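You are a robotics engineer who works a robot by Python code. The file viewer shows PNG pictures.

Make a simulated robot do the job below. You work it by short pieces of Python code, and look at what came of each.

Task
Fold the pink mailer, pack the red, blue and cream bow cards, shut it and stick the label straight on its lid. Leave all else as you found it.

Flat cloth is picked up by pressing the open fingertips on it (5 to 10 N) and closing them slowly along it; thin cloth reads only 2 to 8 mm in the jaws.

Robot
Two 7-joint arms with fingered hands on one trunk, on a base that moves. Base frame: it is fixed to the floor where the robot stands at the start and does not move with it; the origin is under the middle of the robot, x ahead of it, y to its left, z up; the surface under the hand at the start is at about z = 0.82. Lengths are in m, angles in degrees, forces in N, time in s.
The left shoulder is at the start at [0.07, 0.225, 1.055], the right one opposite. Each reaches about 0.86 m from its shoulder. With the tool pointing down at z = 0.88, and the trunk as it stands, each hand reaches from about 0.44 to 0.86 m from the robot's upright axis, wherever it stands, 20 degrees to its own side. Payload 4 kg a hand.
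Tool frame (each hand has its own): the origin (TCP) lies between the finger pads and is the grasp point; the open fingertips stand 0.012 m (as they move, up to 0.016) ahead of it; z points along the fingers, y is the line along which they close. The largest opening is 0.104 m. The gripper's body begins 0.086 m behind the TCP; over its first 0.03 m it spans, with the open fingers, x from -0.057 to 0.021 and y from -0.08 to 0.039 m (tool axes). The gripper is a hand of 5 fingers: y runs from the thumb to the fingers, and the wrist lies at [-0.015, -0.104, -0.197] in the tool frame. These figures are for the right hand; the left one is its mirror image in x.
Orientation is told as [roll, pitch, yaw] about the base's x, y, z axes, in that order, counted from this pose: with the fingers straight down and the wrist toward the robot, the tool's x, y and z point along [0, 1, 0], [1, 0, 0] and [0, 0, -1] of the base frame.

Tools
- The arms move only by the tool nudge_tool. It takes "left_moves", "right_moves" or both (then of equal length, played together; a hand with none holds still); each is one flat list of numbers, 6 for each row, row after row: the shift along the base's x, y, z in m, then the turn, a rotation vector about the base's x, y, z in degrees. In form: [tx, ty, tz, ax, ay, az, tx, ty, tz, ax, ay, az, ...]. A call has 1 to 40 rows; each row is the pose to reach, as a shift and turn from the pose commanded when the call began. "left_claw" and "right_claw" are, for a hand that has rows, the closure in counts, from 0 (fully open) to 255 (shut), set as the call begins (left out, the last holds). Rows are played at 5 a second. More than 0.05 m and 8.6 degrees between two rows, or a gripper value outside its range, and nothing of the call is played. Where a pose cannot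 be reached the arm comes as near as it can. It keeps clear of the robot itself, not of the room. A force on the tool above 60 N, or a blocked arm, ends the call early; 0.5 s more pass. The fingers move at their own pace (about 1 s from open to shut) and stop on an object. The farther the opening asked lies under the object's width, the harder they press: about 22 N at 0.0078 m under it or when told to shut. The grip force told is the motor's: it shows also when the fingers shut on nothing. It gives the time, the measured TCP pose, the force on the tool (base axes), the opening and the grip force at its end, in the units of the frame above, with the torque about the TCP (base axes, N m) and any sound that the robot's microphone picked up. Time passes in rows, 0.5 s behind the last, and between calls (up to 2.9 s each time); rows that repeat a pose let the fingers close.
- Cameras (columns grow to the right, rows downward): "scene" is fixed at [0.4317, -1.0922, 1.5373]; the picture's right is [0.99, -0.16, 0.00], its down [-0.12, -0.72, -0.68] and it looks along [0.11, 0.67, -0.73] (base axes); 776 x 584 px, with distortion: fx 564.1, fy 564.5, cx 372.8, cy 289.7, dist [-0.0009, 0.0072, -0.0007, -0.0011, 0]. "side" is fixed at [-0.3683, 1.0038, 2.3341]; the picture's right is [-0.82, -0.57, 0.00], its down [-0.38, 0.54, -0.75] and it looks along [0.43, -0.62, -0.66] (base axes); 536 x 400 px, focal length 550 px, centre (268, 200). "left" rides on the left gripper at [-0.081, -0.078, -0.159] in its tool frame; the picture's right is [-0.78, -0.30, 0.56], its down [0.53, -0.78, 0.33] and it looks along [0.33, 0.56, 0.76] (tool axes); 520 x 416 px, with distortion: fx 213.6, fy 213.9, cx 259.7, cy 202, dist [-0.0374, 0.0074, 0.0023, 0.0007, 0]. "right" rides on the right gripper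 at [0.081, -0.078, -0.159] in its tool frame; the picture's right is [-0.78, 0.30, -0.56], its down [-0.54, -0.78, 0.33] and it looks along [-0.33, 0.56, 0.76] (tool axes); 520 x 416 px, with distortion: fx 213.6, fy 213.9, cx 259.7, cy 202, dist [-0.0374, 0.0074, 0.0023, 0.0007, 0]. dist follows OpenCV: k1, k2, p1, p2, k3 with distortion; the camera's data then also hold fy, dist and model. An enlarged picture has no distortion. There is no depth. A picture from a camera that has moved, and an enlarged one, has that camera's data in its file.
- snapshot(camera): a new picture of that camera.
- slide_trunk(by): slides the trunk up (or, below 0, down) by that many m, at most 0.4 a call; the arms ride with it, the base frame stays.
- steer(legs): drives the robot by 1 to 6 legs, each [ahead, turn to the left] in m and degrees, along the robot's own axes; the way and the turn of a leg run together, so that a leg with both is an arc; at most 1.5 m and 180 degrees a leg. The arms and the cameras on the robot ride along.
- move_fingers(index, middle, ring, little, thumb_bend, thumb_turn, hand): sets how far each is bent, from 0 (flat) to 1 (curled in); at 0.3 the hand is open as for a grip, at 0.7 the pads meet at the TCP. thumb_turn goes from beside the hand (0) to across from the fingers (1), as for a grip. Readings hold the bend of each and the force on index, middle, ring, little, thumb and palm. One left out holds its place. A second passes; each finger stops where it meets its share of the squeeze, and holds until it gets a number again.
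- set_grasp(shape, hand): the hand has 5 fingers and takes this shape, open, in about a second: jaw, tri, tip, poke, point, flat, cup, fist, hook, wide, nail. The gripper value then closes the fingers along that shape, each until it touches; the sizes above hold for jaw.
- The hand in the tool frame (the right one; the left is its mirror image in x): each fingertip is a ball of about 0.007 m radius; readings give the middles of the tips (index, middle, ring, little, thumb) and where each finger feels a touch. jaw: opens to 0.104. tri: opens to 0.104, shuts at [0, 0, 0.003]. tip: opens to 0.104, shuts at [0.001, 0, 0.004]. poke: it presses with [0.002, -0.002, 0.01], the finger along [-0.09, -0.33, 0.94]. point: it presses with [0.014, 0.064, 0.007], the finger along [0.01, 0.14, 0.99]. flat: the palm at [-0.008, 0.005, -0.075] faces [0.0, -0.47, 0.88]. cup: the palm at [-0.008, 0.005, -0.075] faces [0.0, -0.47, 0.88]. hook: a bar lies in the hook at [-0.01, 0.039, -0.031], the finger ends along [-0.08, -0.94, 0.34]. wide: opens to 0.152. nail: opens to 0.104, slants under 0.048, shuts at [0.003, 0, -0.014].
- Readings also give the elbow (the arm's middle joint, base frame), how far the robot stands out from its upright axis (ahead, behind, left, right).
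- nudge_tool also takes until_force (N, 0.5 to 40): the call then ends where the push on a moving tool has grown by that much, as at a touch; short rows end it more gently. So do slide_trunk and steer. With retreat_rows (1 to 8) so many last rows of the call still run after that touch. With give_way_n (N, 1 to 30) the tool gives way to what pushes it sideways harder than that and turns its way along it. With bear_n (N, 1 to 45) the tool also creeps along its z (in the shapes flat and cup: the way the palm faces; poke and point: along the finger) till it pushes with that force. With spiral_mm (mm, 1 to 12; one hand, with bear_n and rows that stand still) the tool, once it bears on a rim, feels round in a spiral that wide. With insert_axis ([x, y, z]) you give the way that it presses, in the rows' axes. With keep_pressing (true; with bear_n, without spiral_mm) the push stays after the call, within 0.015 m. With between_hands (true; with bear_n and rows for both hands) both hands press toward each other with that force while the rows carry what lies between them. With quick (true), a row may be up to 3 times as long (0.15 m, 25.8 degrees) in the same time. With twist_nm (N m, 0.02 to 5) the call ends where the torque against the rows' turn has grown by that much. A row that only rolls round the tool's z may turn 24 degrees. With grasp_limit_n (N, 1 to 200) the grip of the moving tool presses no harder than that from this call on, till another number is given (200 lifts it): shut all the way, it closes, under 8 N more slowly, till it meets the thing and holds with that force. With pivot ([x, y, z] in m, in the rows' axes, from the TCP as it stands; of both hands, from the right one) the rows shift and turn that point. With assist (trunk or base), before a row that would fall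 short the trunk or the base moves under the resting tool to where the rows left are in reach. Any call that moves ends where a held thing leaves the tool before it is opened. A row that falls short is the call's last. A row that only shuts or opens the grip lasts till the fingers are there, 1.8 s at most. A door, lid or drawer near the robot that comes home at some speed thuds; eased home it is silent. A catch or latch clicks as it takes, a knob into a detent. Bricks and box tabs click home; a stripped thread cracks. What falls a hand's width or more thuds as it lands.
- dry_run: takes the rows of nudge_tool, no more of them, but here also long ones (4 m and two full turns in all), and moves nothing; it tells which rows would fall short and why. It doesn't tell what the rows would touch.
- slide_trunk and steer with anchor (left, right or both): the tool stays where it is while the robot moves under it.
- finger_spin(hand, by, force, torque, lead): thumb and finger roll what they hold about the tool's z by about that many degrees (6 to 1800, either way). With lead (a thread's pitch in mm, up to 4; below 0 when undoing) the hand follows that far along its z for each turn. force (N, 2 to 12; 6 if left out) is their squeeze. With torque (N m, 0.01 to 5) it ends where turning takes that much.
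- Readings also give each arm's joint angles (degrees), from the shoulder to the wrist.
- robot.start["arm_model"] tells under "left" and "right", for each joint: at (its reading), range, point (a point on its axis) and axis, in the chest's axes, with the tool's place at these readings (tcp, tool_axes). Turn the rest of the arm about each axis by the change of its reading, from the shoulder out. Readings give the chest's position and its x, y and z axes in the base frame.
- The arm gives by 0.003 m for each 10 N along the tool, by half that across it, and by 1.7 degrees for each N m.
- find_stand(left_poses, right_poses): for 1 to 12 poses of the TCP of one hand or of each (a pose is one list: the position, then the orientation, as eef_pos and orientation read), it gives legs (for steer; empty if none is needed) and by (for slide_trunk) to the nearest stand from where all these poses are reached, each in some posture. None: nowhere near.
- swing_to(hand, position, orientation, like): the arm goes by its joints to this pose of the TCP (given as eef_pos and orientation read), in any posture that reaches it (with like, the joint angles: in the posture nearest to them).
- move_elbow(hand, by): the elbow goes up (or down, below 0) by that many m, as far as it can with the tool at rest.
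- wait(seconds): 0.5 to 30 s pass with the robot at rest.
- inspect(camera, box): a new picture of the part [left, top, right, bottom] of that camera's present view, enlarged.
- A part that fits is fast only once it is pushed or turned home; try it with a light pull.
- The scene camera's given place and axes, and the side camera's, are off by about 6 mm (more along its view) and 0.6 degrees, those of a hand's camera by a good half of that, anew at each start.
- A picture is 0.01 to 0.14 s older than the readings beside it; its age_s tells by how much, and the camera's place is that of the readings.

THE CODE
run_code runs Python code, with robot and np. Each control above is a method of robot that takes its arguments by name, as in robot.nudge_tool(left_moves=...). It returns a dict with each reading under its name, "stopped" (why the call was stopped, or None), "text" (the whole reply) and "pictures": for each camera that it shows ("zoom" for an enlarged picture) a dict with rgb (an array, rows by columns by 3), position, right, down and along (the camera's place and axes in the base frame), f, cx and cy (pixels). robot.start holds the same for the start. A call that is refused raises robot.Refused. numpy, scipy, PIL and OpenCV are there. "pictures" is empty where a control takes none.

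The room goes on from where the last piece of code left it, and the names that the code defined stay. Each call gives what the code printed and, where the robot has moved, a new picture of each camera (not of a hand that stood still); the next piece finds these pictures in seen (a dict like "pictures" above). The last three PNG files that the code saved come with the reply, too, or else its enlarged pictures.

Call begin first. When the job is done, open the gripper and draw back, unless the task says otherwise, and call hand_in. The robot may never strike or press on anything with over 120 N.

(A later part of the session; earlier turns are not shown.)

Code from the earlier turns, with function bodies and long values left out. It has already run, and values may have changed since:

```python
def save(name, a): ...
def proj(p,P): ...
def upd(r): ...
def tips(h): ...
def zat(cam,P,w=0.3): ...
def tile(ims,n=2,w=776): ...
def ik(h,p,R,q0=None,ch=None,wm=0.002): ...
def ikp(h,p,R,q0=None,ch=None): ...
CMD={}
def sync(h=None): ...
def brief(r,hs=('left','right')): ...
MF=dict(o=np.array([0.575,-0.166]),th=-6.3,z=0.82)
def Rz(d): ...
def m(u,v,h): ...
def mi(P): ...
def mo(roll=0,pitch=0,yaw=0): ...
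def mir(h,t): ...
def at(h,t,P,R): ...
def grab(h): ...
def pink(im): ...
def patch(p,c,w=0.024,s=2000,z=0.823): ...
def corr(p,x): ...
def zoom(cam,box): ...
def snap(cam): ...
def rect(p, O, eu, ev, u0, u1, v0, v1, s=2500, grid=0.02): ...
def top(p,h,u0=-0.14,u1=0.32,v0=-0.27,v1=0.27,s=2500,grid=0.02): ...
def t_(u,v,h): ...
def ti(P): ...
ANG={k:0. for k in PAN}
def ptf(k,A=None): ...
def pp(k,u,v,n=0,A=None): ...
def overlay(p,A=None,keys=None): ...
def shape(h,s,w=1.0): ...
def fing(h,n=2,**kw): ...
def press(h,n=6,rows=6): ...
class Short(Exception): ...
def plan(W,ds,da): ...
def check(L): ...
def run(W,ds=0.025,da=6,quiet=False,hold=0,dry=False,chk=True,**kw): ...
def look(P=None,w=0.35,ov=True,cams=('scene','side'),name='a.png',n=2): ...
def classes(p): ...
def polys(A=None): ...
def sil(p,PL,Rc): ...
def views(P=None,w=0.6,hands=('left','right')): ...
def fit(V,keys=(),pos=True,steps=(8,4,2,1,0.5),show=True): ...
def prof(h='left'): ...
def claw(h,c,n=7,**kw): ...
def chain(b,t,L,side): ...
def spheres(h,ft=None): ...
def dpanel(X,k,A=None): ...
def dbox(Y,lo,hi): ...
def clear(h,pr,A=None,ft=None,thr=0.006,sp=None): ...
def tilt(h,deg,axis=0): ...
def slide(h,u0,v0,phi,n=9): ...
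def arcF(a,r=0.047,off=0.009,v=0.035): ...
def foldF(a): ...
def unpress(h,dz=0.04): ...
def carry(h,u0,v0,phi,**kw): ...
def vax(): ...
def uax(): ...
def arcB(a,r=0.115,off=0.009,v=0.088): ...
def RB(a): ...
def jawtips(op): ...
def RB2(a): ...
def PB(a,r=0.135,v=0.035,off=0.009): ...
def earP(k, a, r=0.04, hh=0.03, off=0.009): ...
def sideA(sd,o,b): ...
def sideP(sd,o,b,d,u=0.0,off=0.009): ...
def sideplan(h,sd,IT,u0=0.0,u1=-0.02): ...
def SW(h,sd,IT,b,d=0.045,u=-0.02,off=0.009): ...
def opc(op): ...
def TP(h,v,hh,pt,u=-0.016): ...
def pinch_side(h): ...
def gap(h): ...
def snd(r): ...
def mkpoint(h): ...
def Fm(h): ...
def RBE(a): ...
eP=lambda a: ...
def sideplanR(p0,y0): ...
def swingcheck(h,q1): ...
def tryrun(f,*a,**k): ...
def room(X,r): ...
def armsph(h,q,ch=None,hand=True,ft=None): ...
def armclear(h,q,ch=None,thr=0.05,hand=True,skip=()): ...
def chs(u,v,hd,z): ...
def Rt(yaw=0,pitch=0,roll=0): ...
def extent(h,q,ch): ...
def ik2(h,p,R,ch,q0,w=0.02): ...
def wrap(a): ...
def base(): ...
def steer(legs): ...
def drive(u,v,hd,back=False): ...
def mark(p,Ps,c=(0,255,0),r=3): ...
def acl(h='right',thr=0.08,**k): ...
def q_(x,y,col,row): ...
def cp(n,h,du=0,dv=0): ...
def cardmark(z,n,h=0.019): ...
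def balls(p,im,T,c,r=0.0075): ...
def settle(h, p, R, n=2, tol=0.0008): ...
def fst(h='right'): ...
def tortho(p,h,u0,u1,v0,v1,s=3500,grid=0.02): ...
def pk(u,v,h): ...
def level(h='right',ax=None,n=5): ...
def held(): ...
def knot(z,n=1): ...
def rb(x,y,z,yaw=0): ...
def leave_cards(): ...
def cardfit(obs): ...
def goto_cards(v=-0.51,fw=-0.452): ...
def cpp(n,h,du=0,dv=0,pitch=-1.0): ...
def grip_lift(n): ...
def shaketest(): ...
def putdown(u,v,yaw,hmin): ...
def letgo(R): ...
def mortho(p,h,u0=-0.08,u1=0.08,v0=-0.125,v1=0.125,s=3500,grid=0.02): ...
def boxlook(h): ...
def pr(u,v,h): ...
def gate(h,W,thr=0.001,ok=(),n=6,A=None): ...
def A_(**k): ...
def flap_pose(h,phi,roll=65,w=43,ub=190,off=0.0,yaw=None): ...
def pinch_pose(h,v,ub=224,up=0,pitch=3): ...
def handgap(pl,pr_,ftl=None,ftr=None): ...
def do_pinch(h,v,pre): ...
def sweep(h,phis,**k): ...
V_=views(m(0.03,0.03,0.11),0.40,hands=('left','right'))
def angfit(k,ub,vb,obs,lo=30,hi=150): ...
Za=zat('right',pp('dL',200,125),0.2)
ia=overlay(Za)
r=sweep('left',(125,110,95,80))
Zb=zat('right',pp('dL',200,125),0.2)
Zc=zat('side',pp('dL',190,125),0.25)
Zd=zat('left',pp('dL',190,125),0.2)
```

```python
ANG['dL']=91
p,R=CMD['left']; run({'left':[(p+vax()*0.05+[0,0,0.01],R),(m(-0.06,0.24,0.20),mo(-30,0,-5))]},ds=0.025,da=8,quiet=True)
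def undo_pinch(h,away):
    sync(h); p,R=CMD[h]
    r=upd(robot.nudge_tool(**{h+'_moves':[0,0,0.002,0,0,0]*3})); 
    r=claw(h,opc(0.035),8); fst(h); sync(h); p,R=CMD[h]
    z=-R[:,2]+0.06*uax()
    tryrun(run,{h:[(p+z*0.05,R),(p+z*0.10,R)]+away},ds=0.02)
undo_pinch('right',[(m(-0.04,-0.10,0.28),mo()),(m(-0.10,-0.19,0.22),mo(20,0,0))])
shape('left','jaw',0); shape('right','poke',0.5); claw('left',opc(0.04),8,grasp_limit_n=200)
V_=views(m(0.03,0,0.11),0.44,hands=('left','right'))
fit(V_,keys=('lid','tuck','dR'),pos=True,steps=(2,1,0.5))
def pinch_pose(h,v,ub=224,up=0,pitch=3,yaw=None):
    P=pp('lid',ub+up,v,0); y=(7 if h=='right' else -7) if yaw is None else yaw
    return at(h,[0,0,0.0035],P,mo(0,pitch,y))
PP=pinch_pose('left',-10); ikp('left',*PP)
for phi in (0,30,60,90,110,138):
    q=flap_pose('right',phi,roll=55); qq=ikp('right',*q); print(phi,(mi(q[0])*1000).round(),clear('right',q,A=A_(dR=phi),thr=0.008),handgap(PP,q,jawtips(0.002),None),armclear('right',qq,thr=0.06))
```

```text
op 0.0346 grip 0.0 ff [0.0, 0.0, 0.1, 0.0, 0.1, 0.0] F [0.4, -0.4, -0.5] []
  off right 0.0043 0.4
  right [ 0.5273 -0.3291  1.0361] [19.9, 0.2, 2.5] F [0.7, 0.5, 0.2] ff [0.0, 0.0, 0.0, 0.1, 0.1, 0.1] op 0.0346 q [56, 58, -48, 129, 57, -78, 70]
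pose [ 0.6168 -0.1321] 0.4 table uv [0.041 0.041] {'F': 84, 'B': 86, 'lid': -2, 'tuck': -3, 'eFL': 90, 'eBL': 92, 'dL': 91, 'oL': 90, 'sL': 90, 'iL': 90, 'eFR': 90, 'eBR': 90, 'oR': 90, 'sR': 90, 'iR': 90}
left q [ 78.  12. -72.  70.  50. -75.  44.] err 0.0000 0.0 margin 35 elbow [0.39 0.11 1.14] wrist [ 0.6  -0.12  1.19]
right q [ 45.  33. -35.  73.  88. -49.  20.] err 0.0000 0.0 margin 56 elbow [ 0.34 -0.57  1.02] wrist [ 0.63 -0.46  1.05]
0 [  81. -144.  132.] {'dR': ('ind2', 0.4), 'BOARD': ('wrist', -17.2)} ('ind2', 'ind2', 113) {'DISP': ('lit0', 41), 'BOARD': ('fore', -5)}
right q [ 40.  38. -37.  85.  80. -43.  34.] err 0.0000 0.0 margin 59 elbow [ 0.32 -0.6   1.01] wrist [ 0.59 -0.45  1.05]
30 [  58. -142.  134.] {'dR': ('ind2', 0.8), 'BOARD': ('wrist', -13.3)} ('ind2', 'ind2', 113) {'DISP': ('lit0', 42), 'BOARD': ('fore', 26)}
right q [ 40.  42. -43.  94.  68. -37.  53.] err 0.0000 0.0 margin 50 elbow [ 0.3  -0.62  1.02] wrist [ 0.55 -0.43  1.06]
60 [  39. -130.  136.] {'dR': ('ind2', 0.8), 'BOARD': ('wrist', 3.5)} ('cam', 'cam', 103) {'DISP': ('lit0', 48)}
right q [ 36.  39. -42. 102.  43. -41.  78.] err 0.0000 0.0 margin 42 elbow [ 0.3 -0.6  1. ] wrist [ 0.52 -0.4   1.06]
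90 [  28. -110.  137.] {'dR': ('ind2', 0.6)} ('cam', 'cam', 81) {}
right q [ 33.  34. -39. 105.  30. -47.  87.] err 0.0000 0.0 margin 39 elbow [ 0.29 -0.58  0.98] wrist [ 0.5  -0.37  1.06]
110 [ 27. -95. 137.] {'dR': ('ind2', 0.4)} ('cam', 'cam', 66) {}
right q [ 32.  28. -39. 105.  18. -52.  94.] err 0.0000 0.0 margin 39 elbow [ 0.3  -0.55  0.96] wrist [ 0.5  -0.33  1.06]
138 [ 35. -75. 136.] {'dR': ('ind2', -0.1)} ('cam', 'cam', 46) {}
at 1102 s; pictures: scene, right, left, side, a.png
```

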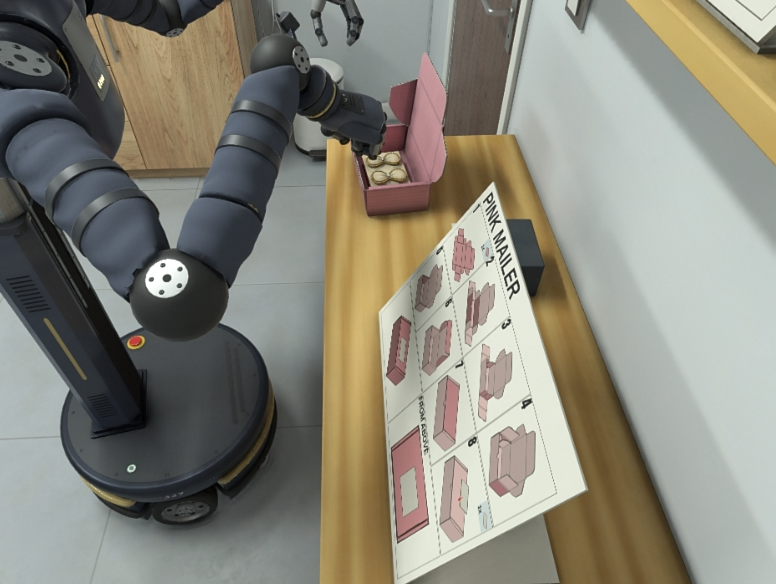

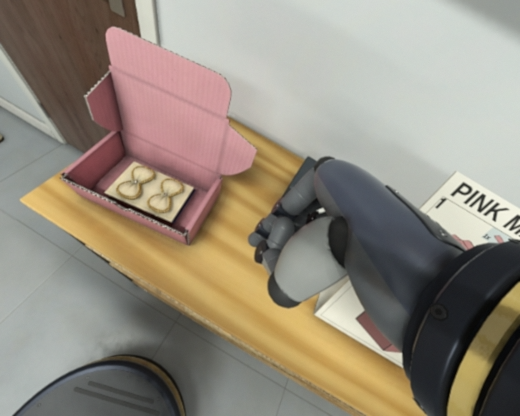

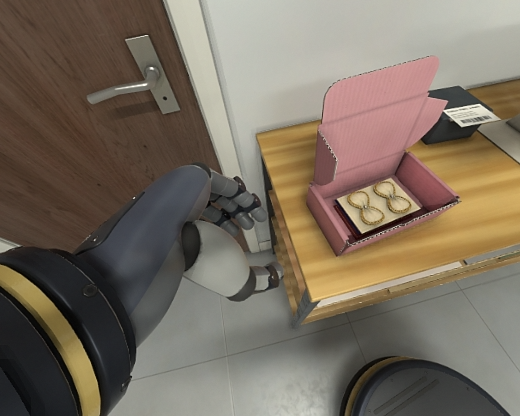

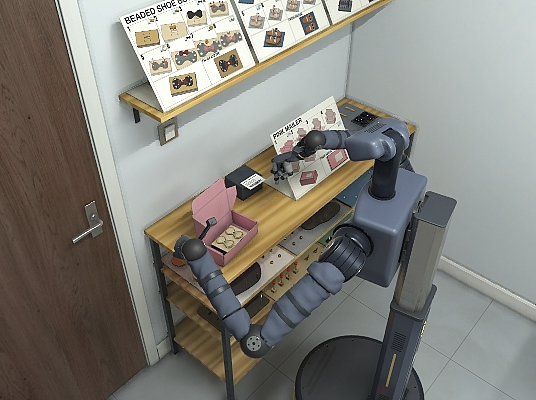

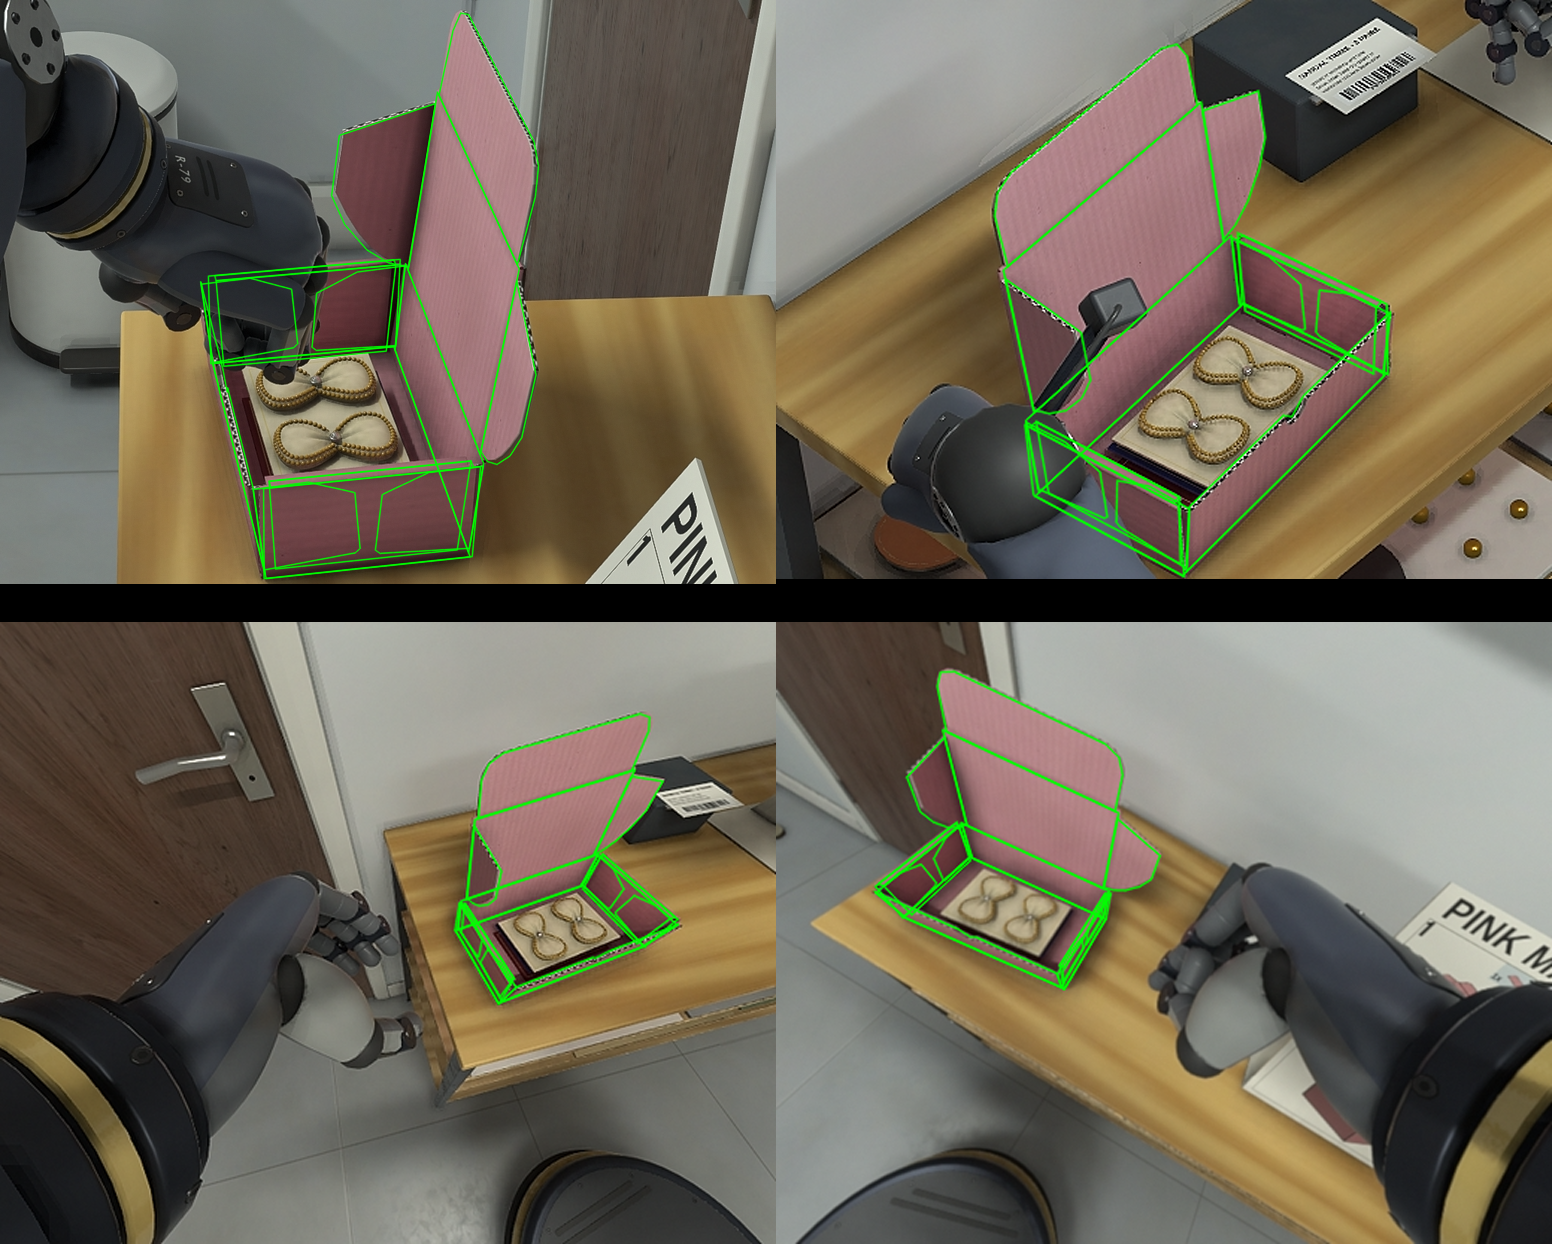

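```python
def flapR(phi,off=0.0):
    return flap_pose('right',phi,roll=np.interp(phi,[0,40,100],[28,36,60]),off=off,ub=192,yaw=np.interp(phi,[0,60,130],[4,8,16]))
for phi,off in ((0,14),(0,0),(20,0),(40,0),(60,0),(90,0),(110,0),(138,0)):
    q=flapR(phi,off); qq,e,a,J=ik('right',*q); print(phi,qq.round(),round(e,4),clear('right',q,A=A_(dR=phi),thr=0.008),handgap(PP,q,jawtips(0.002),None),armclear('right',qq,thr=0.07))
```

```text
0 [ 59.  36. -57.  85.  50. -57.  61.] 0.0 {'dR': ('thumb1', 4.7)} ('cam', 'cam', 22) {}
0 [ 59.  38. -57.  89.  49. -58.  64.] 0.0 {'dR': ('ind2', 0.1)} ('cam', 'cam', 19) {}
20 [ 55.  40. -55.  94.  48. -56.  68.] 0.0 {'dR': ('ind2', 0.5)} ('cam', 'cam', 30) {'DISP': ('lit0', 67)}
40 [ 51.  41. -52.  98.  46. -55.  72.] 0.0 {'dR': ('ind2', 0.7)} ('cam', 'cam', 40) {'DISP': ('lit0', 65)}
60 [ 44.  42. -47. 101.  44. -50.  75.] 0.0 {'dR': ('ind2', 0.9)} ('cam', 'cam', 59) {'DISP': ('lit0', 63)}
90 [ 33.  38. -40. 104.  37. -42.  82.] 0.0 {'dR': ('ind2', 0.7)} ('cam', 'cam', 81) {'DISP': ('lit0', 65)}
110 [ 30.  34. -37. 104.  32. -41.  85.] 0.0 {'dR': ('ind2', 0.4)} ('thumb2', 'ind2', 78) {'DISP': ('lit0', 68)}
138 [ 31.  30. -38. 103.  25. -43.  90.] 0.0 {'dR': ('ind2', -0.2)} ('thumb2', 'ind2', 59) {}
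at 1102 s; pictures: none, as the robot has not moved
```

```python
def pinch_pose(h,v,ub=226,up=0,pitch=3):
    P=pp('lid',ub+up,v,0); return at(h,[0,0,0.0035],P,mo(-9,pitch,-7))
PP=pinch_pose('left',0); print(clear('left',PP,thr=0.012),[handgap(PP,flapR(p,o),jawtips(0.002),None) for p,o in ((0,14),(0,0),(30,0),(138,0))])
do_pinch('left',0,[(m(-0.04,0.16,0.28),mo(-15,3,-7)),(m(0.0,0.06,0.285),mo(-9,3,-7))])
r=upd(robot.nudge_tool(left_moves=[0.]*6*8,bear_n=9,keep_pressing=True)); sync('left'); brief(r,['left'])
V_=views(m(0.03,0,0.11),0.44,hands=('left','right'))
fit(V_,keys=('lid','tuck'),pos=True,steps=(4,2,1,0.5))
```

```text
{'tuck': ('palm', 11.6)} [('cam', 'cam', 60), ('cam', 'cam', 58), ('cam', 'cam', 75), ('thumb2', 'ind2', 68)]
  left [ 0.6949 -0.1305  1.0428] [-8.9, 3.0, -6.9] F [-0.2, -0.4, 0.6] ff [0.0, 0.0, 0.0, 0.1, 0.0, 0.0] op 0.0397 q [71, 9, -47, 70, 43, -84, 34]
  settled [ 0.8 -0.5 -1. ]
  settled [ 0.5 -1.8 -1.8]
  op 0.0002 grip 20.2 ff [15.0, 3.0, 1.7, 0.0, 19.6, 0.0] F [0.0, -0.4, 0.0] ['left_touch: [[-0.009, 0.0033, 0.0049], [0.0086, -0.0013, 0.0026], [0.0267, -0.0039, -0.0016], -, [-0.0019, -0.0008, 0.0029]]']
  left [ 0.6924 -0.1333  0.9889] [-9.0, 2.6, -6.3] F [0.4, 1.74, 7.14] ff [16.1, 3.7, 2.7, 0.1, 22.8, 0.0] op 0.0002 q [65, 10, -50, 72, 41, -79, 35]
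pose [ 0.6138 -0.1406] 5.6 table uv [0.039  0.0322] {'F': 84, 'B': 86, 'lid': -3, 'tuck': -1, 'eFL': 90, 'eBL': 92, 'dL': 91, 'oL': 90, 'sL': 90, 'iL': 90, 'eFR': 90, 'eBR': 90, 'oR': 90, 'sR': 90, 'iR': 90}
at 1115 s; pictures: scene, left, side, a.png
```

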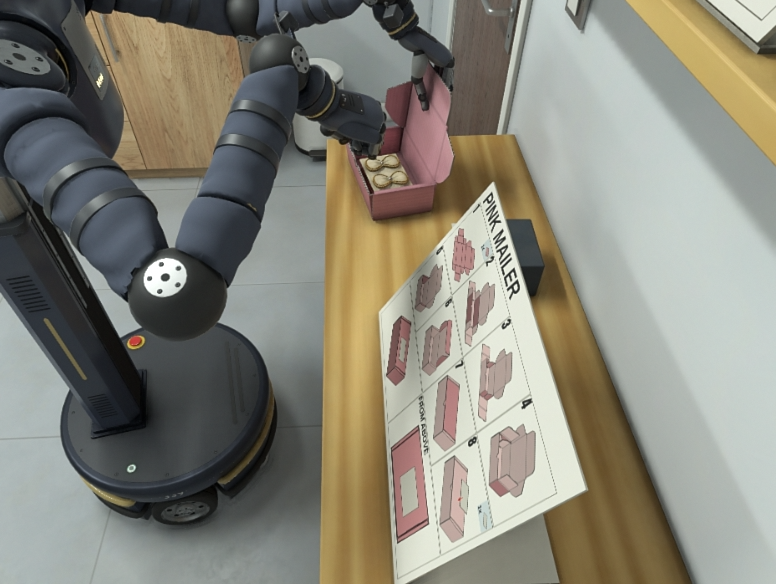

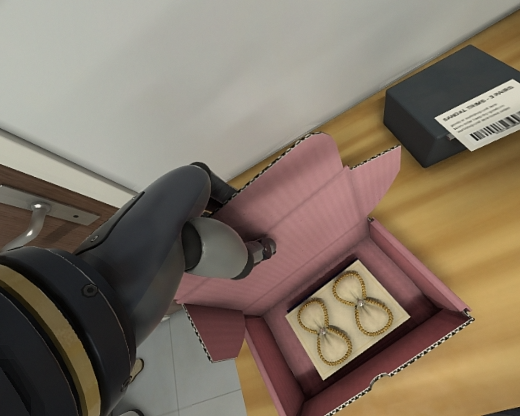

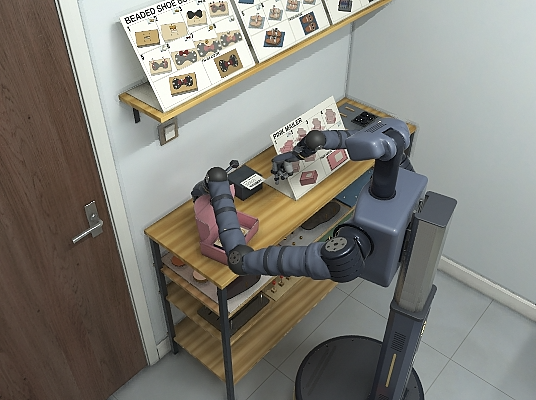

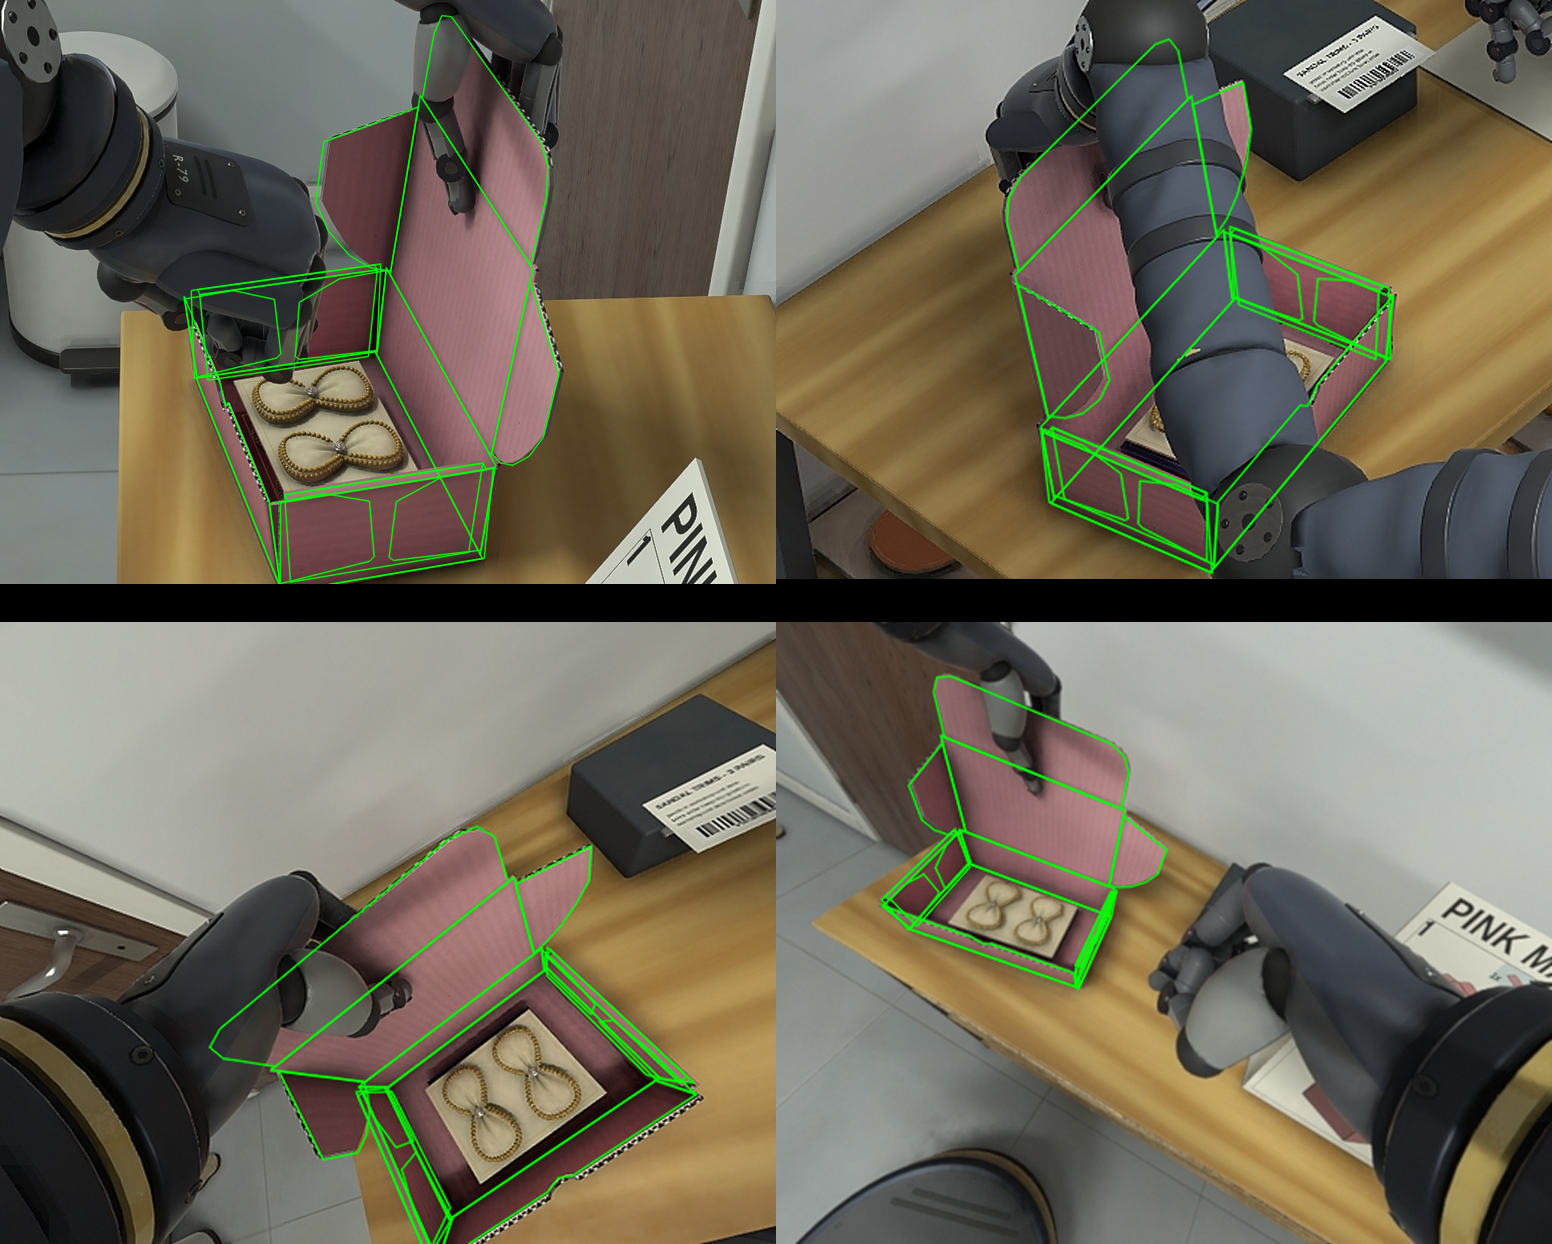

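```python
q0=flapR(0,10)
W=[(m(0.0,-0.17,0.22),mo(22,0,-4)),(q0[0]+np.array([0,0,0.06])-vax()*0.02,mo(24,0,-4)),q0]
gate('right',W,thr=0.004,n=10)
for q in W:
    qq,e,a,J=ik('right',*q); c=armclear('right',qq,thr=0.03); print(c,handgap(CMD['left'],q)); assert not c
run({'right':W},ds=0.02,da=8); settle('right',*q0); acl()
def sweepR(phis): return run({'right':[flapR(p) for p in phis]},ds=0.006,da=4,quiet=True)
for seg in ((0,10,20,30),(40,50,60)):
    r=sweepR(seg); print(seg[-1],r['right_wrist_force'],r['right_finger forces'],r['left_wrist_force'],r['left_finger forces'])
ANG['dR']=58
V_=views(m(0.03,-0.03,0.11),0.40,hands=('left','right')); fit(V_,keys=(),pos=True,steps=(2,1,0.5))
```

```text
{} ('cam', 'cam', 102)
{} ('cam', 'cam', 72)
{} ('cam', 'cam', 65)
  right [ 0.7168 -0.2739  0.9552] [27.9, 0.1, 1.7] F [0.2, -0.5, 0.0] ff [0.0, 0.0, 0.0, 0.1, 0.1, 0.1] op 0.0 q [57, 33, -51, 81, 54, -58, 48]
  settled [-0.9  0.5  0.1]
  clear right {'DISP': ('lit0', 72)} elbow [-0.152 -0.414  0.241]
30 [0.5, -0.2, -0.7] [1.1, 0.0, 0.1, 0.0, 0.0, 0.1] [0.1, -0.8, 7.4] [14.7, 2.6, 3.5, 1.4, 24.1, 0.0]
60 [1.9, -2.2, 0.7] [3.0, 0.0, 0.0, 0.0, 0.1, 0.0] [-1.3, 0.7, 10.3] [14.6, 2.5, 3.6, 1.5, 24.8, 0.1]
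pose [ 0.6133 -0.1346] 0.8 table uv [0.0378 0.0381] {'F': 84, 'B': 86, 'lid': -3, 'tuck': -1, 'eFL': 90, 'eBL': 92, 'dL': 91, 'oL': 90, 'sL': 90, 'iL': 90, 'eFR': 90, 'eBR': 90, 'dR': 58, 'oR': 90, 'sR': 90, 'iR': 90}
at 1126 s; pictures: scene, right, side, a.png
```

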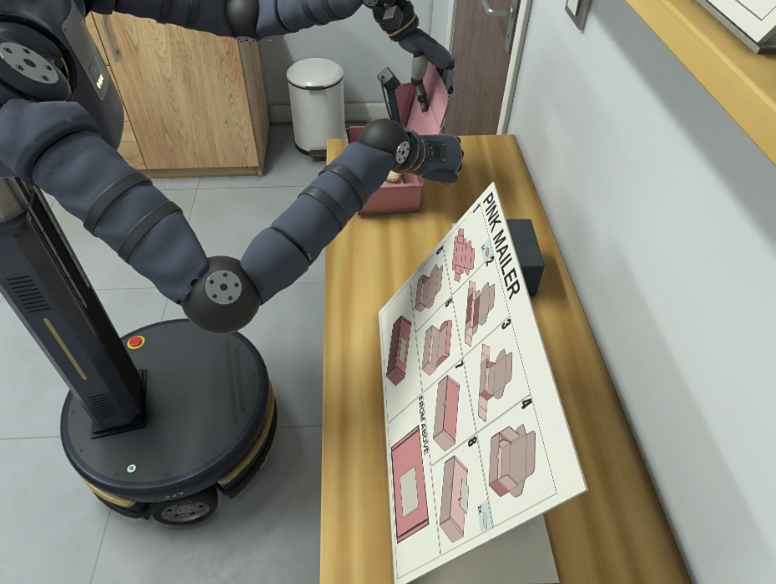

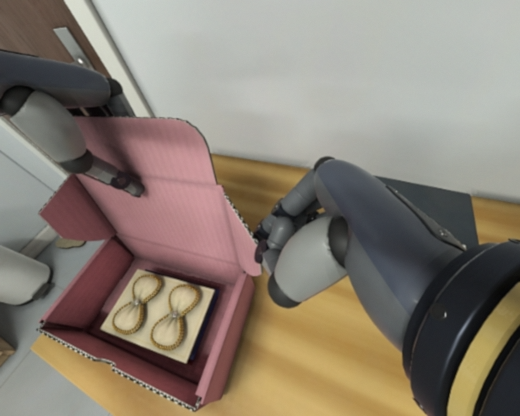

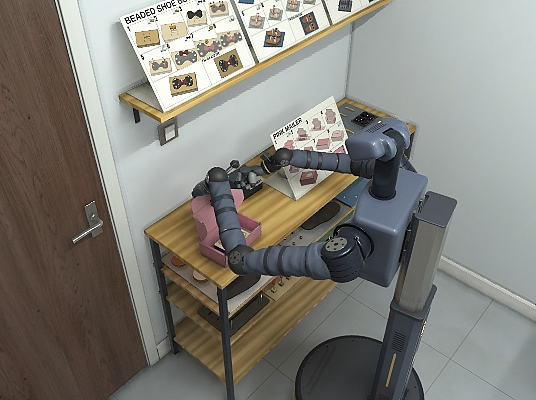

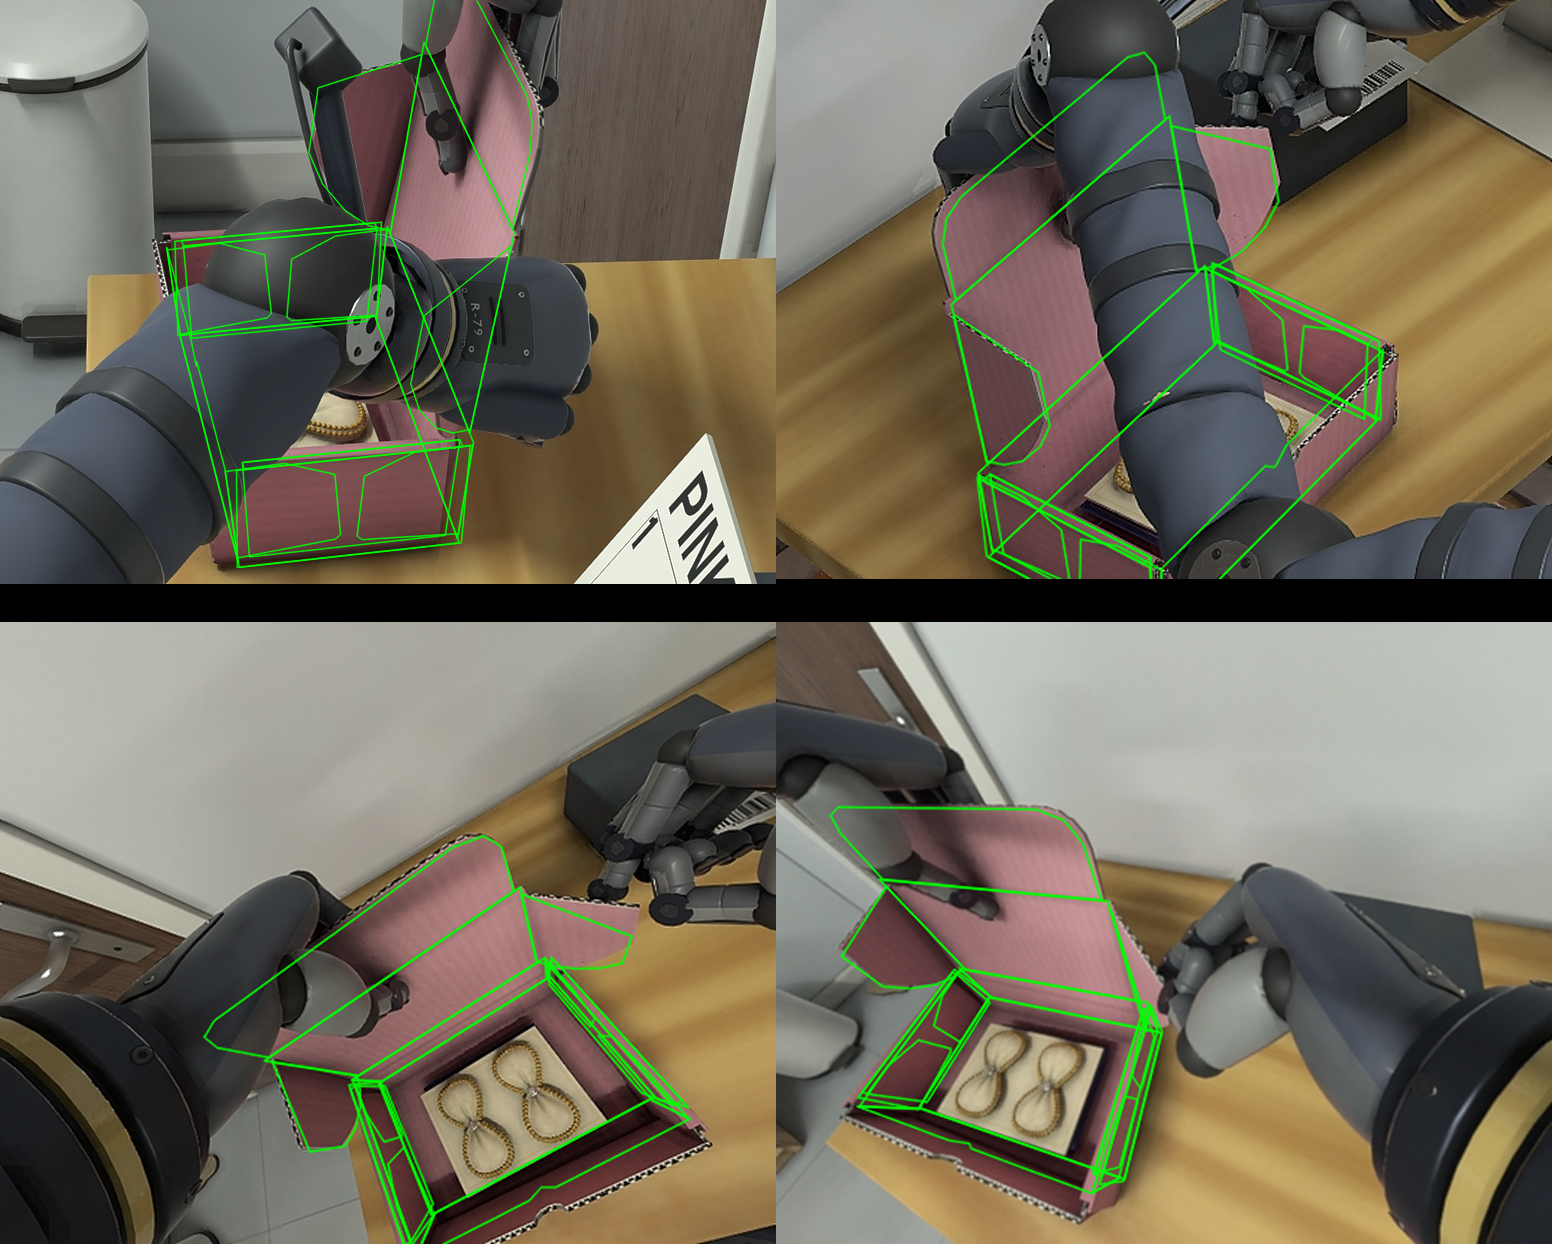

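```python
MF['o']=m(-0.010,0,0)[:2]; ANG['lid']=-8; ANG['dR']=45
fit(V_,keys=('lid','dR','tuck'),pos=True,steps=(4,2,1,0.5))
print((mi(tips('right')[0])*1000).round(1))
```

```text
pose [ 0.6043 -0.1337] -0.6 table uv [0.0288 0.038 ] {'F': 84, 'B': 86, 'lid': -8, 'tuck': -2, 'eFL': 90, 'eBL': 92, 'dL': 91, 'oL': 90, 'sL': 90, 'iL': 90, 'eFR': 90, 'eBR': 90, 'dR': 34, 'oR': 90, 'sR': 90, 'iR': 90}
[  65.5 -129.4  137.6]
at 1126 s; pictures: a.png
```

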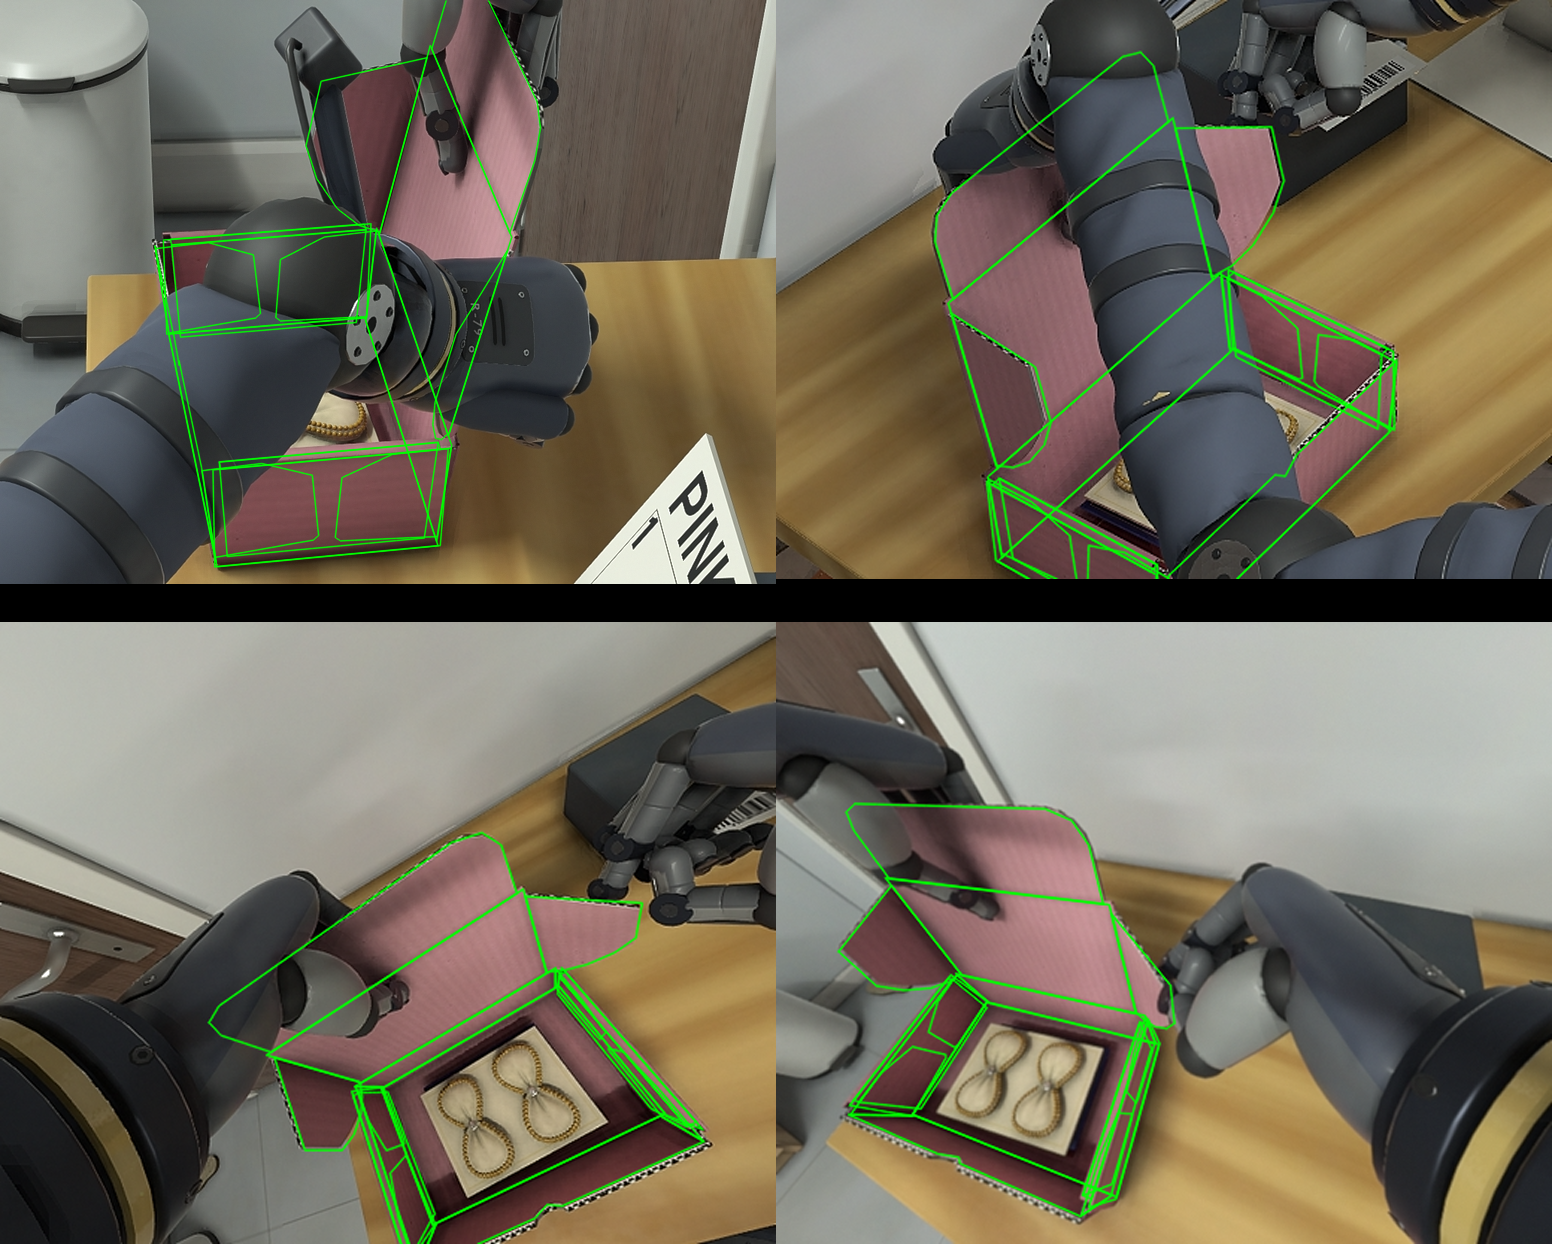

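```python
for seg in ((38,50,60),(70,80,92)):
    r=sweepR(seg); print(seg[-1],r['right_wrist_force'],r['right_finger forces'],r['left_wrist_force'],r['left_finger forces'])
ANG['dR']=88
V_=views(m(0.03,-0.03,0.11),0.40,hands=('left','right')); fit(V_,keys=('lid','tuck'),pos=True,steps=(4,2,1,0.5))
```

```text
60 [0.1, -1.9, -1.2] [2.2, 0.1, 0.0, 0.0, 0.1, 0.1] [-0.5, -1.4, 9.4] [13.2, 3.2, 4.9, 1.7, 24.7, 0.0]
92 [0.2, -1.4, 0.2] [1.5, 0.0, 0.1, 0.0, 0.1, 0.1] [0.2, -0.6, 9.9] [10.8, 3.0, 4.8, 1.8, 22.2, 0.1]
pose [ 0.6028 -0.1302] -3.0 table uv [0.0269 0.0413] {'F': 84, 'B': 86, 'lid': -9, 'tuck': -3, 'eFL': 90, 'eBL': 92, 'dL': 91, 'oL': 90, 'sL': 90, 'iL': 90, 'eFR': 90, 'eBR': 90, 'dR': 88, 'oR': 90, 'sR': 90, 'iR': 90}
at 1129 s; pictures: scene, right, side, a.png
```

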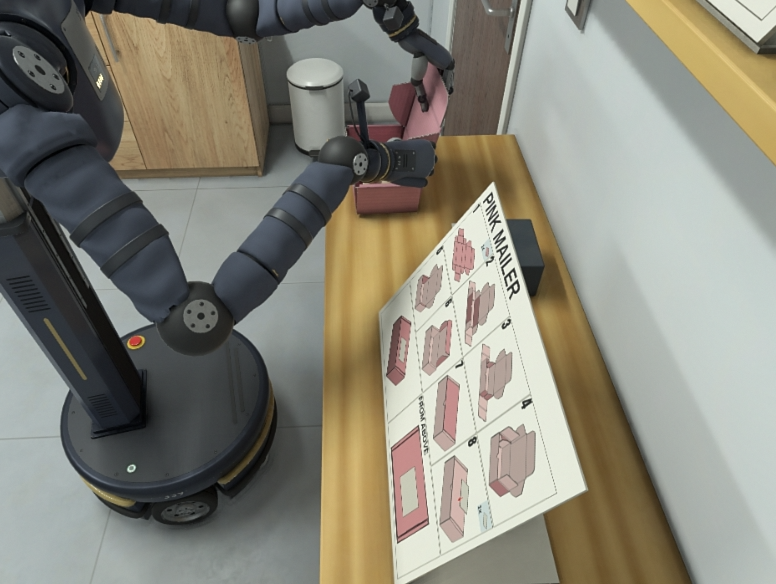

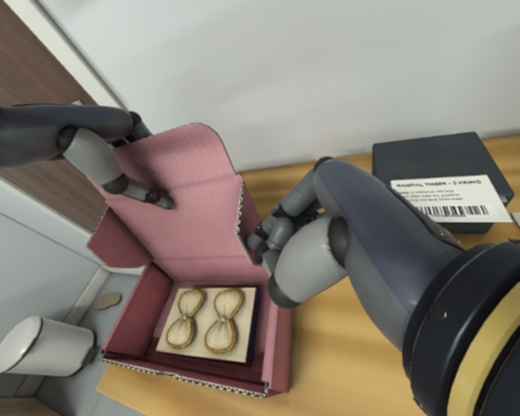

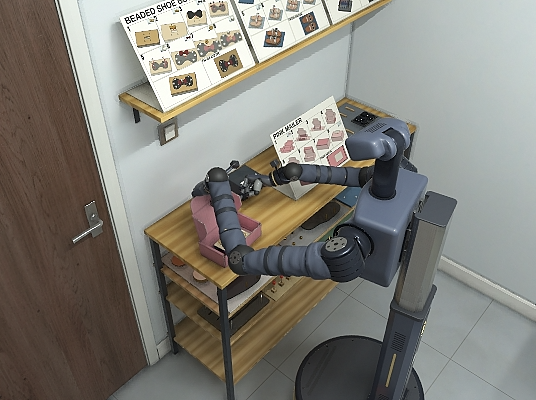

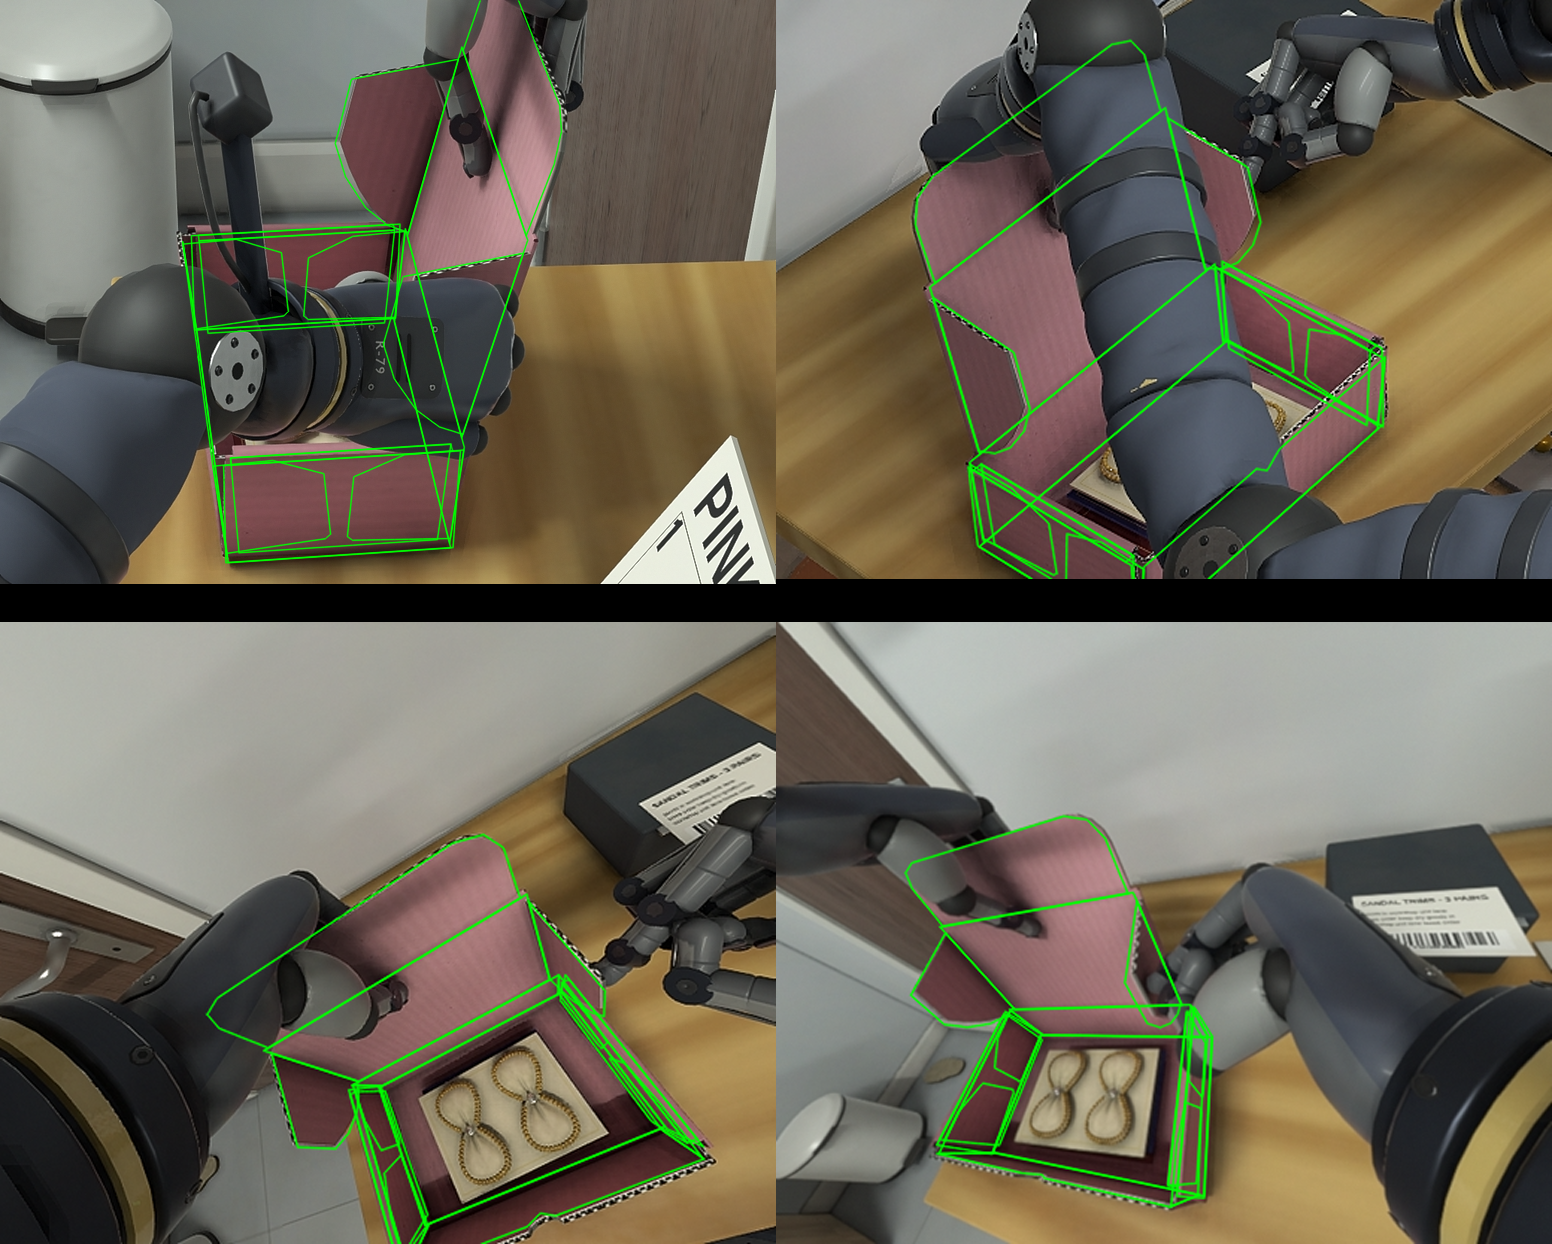

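```python
r=sweepR((95,105,115,124,131)); print(r['right_wrist_force'],r['right_finger forces'],r['left_wrist_force'],r['left_finger forces'])
ANG['dR']=128; Za=zat('left',pp('dR',200,-125),0.2); ia=overlay(Za)
r=sweepR((120,105,90,72)); print(r['right_finger forces'])
ANG['dR']=86
V_=views(m(0.03,-0.03,0.11),0.40,hands=('left','right')); fit(V_,keys=('lid','tuck'),pos=True,steps=(2,1,0.5),show=False)
Zb=zat('left',pp('dR',200,-125),0.2); Zc=zat('side',pp('dR',190,-125),0.25); Zd=zat('right',pp('dR',190,-125),0.2)
save('a.png',tile([ia,overlay(Zb),overlay(Zc),overlay(Zd)],2,780))
```

```text
[-0.7, -1.3, 0.3] [2.0, 0.0, 0.0, 0.0, 0.1, 0.1] [2.3, -1.0, 9.2] [12.1, 3.3, 4.8, 2.2, 22.3, 0.1]
[0.0, 0.1, 0.1, 0.0, 0.0, 0.0]
pose [ 0.6028 -0.1307] -2.2 table uv [0.027  0.0408] {'F': 84, 'B': 86, 'lid': -9, 'tuck': -2, 'eFL': 90, 'eBL': 92, 'dL': 91, 'oL': 90, 'sL': 90, 'iL': 90, 'eFR': 90, 'eBR': 90, 'dR': 86, 'oR': 90, 'sR': 90, 'iR': 90}
at 1135 s; pictures: scene, right, side, a.png
```

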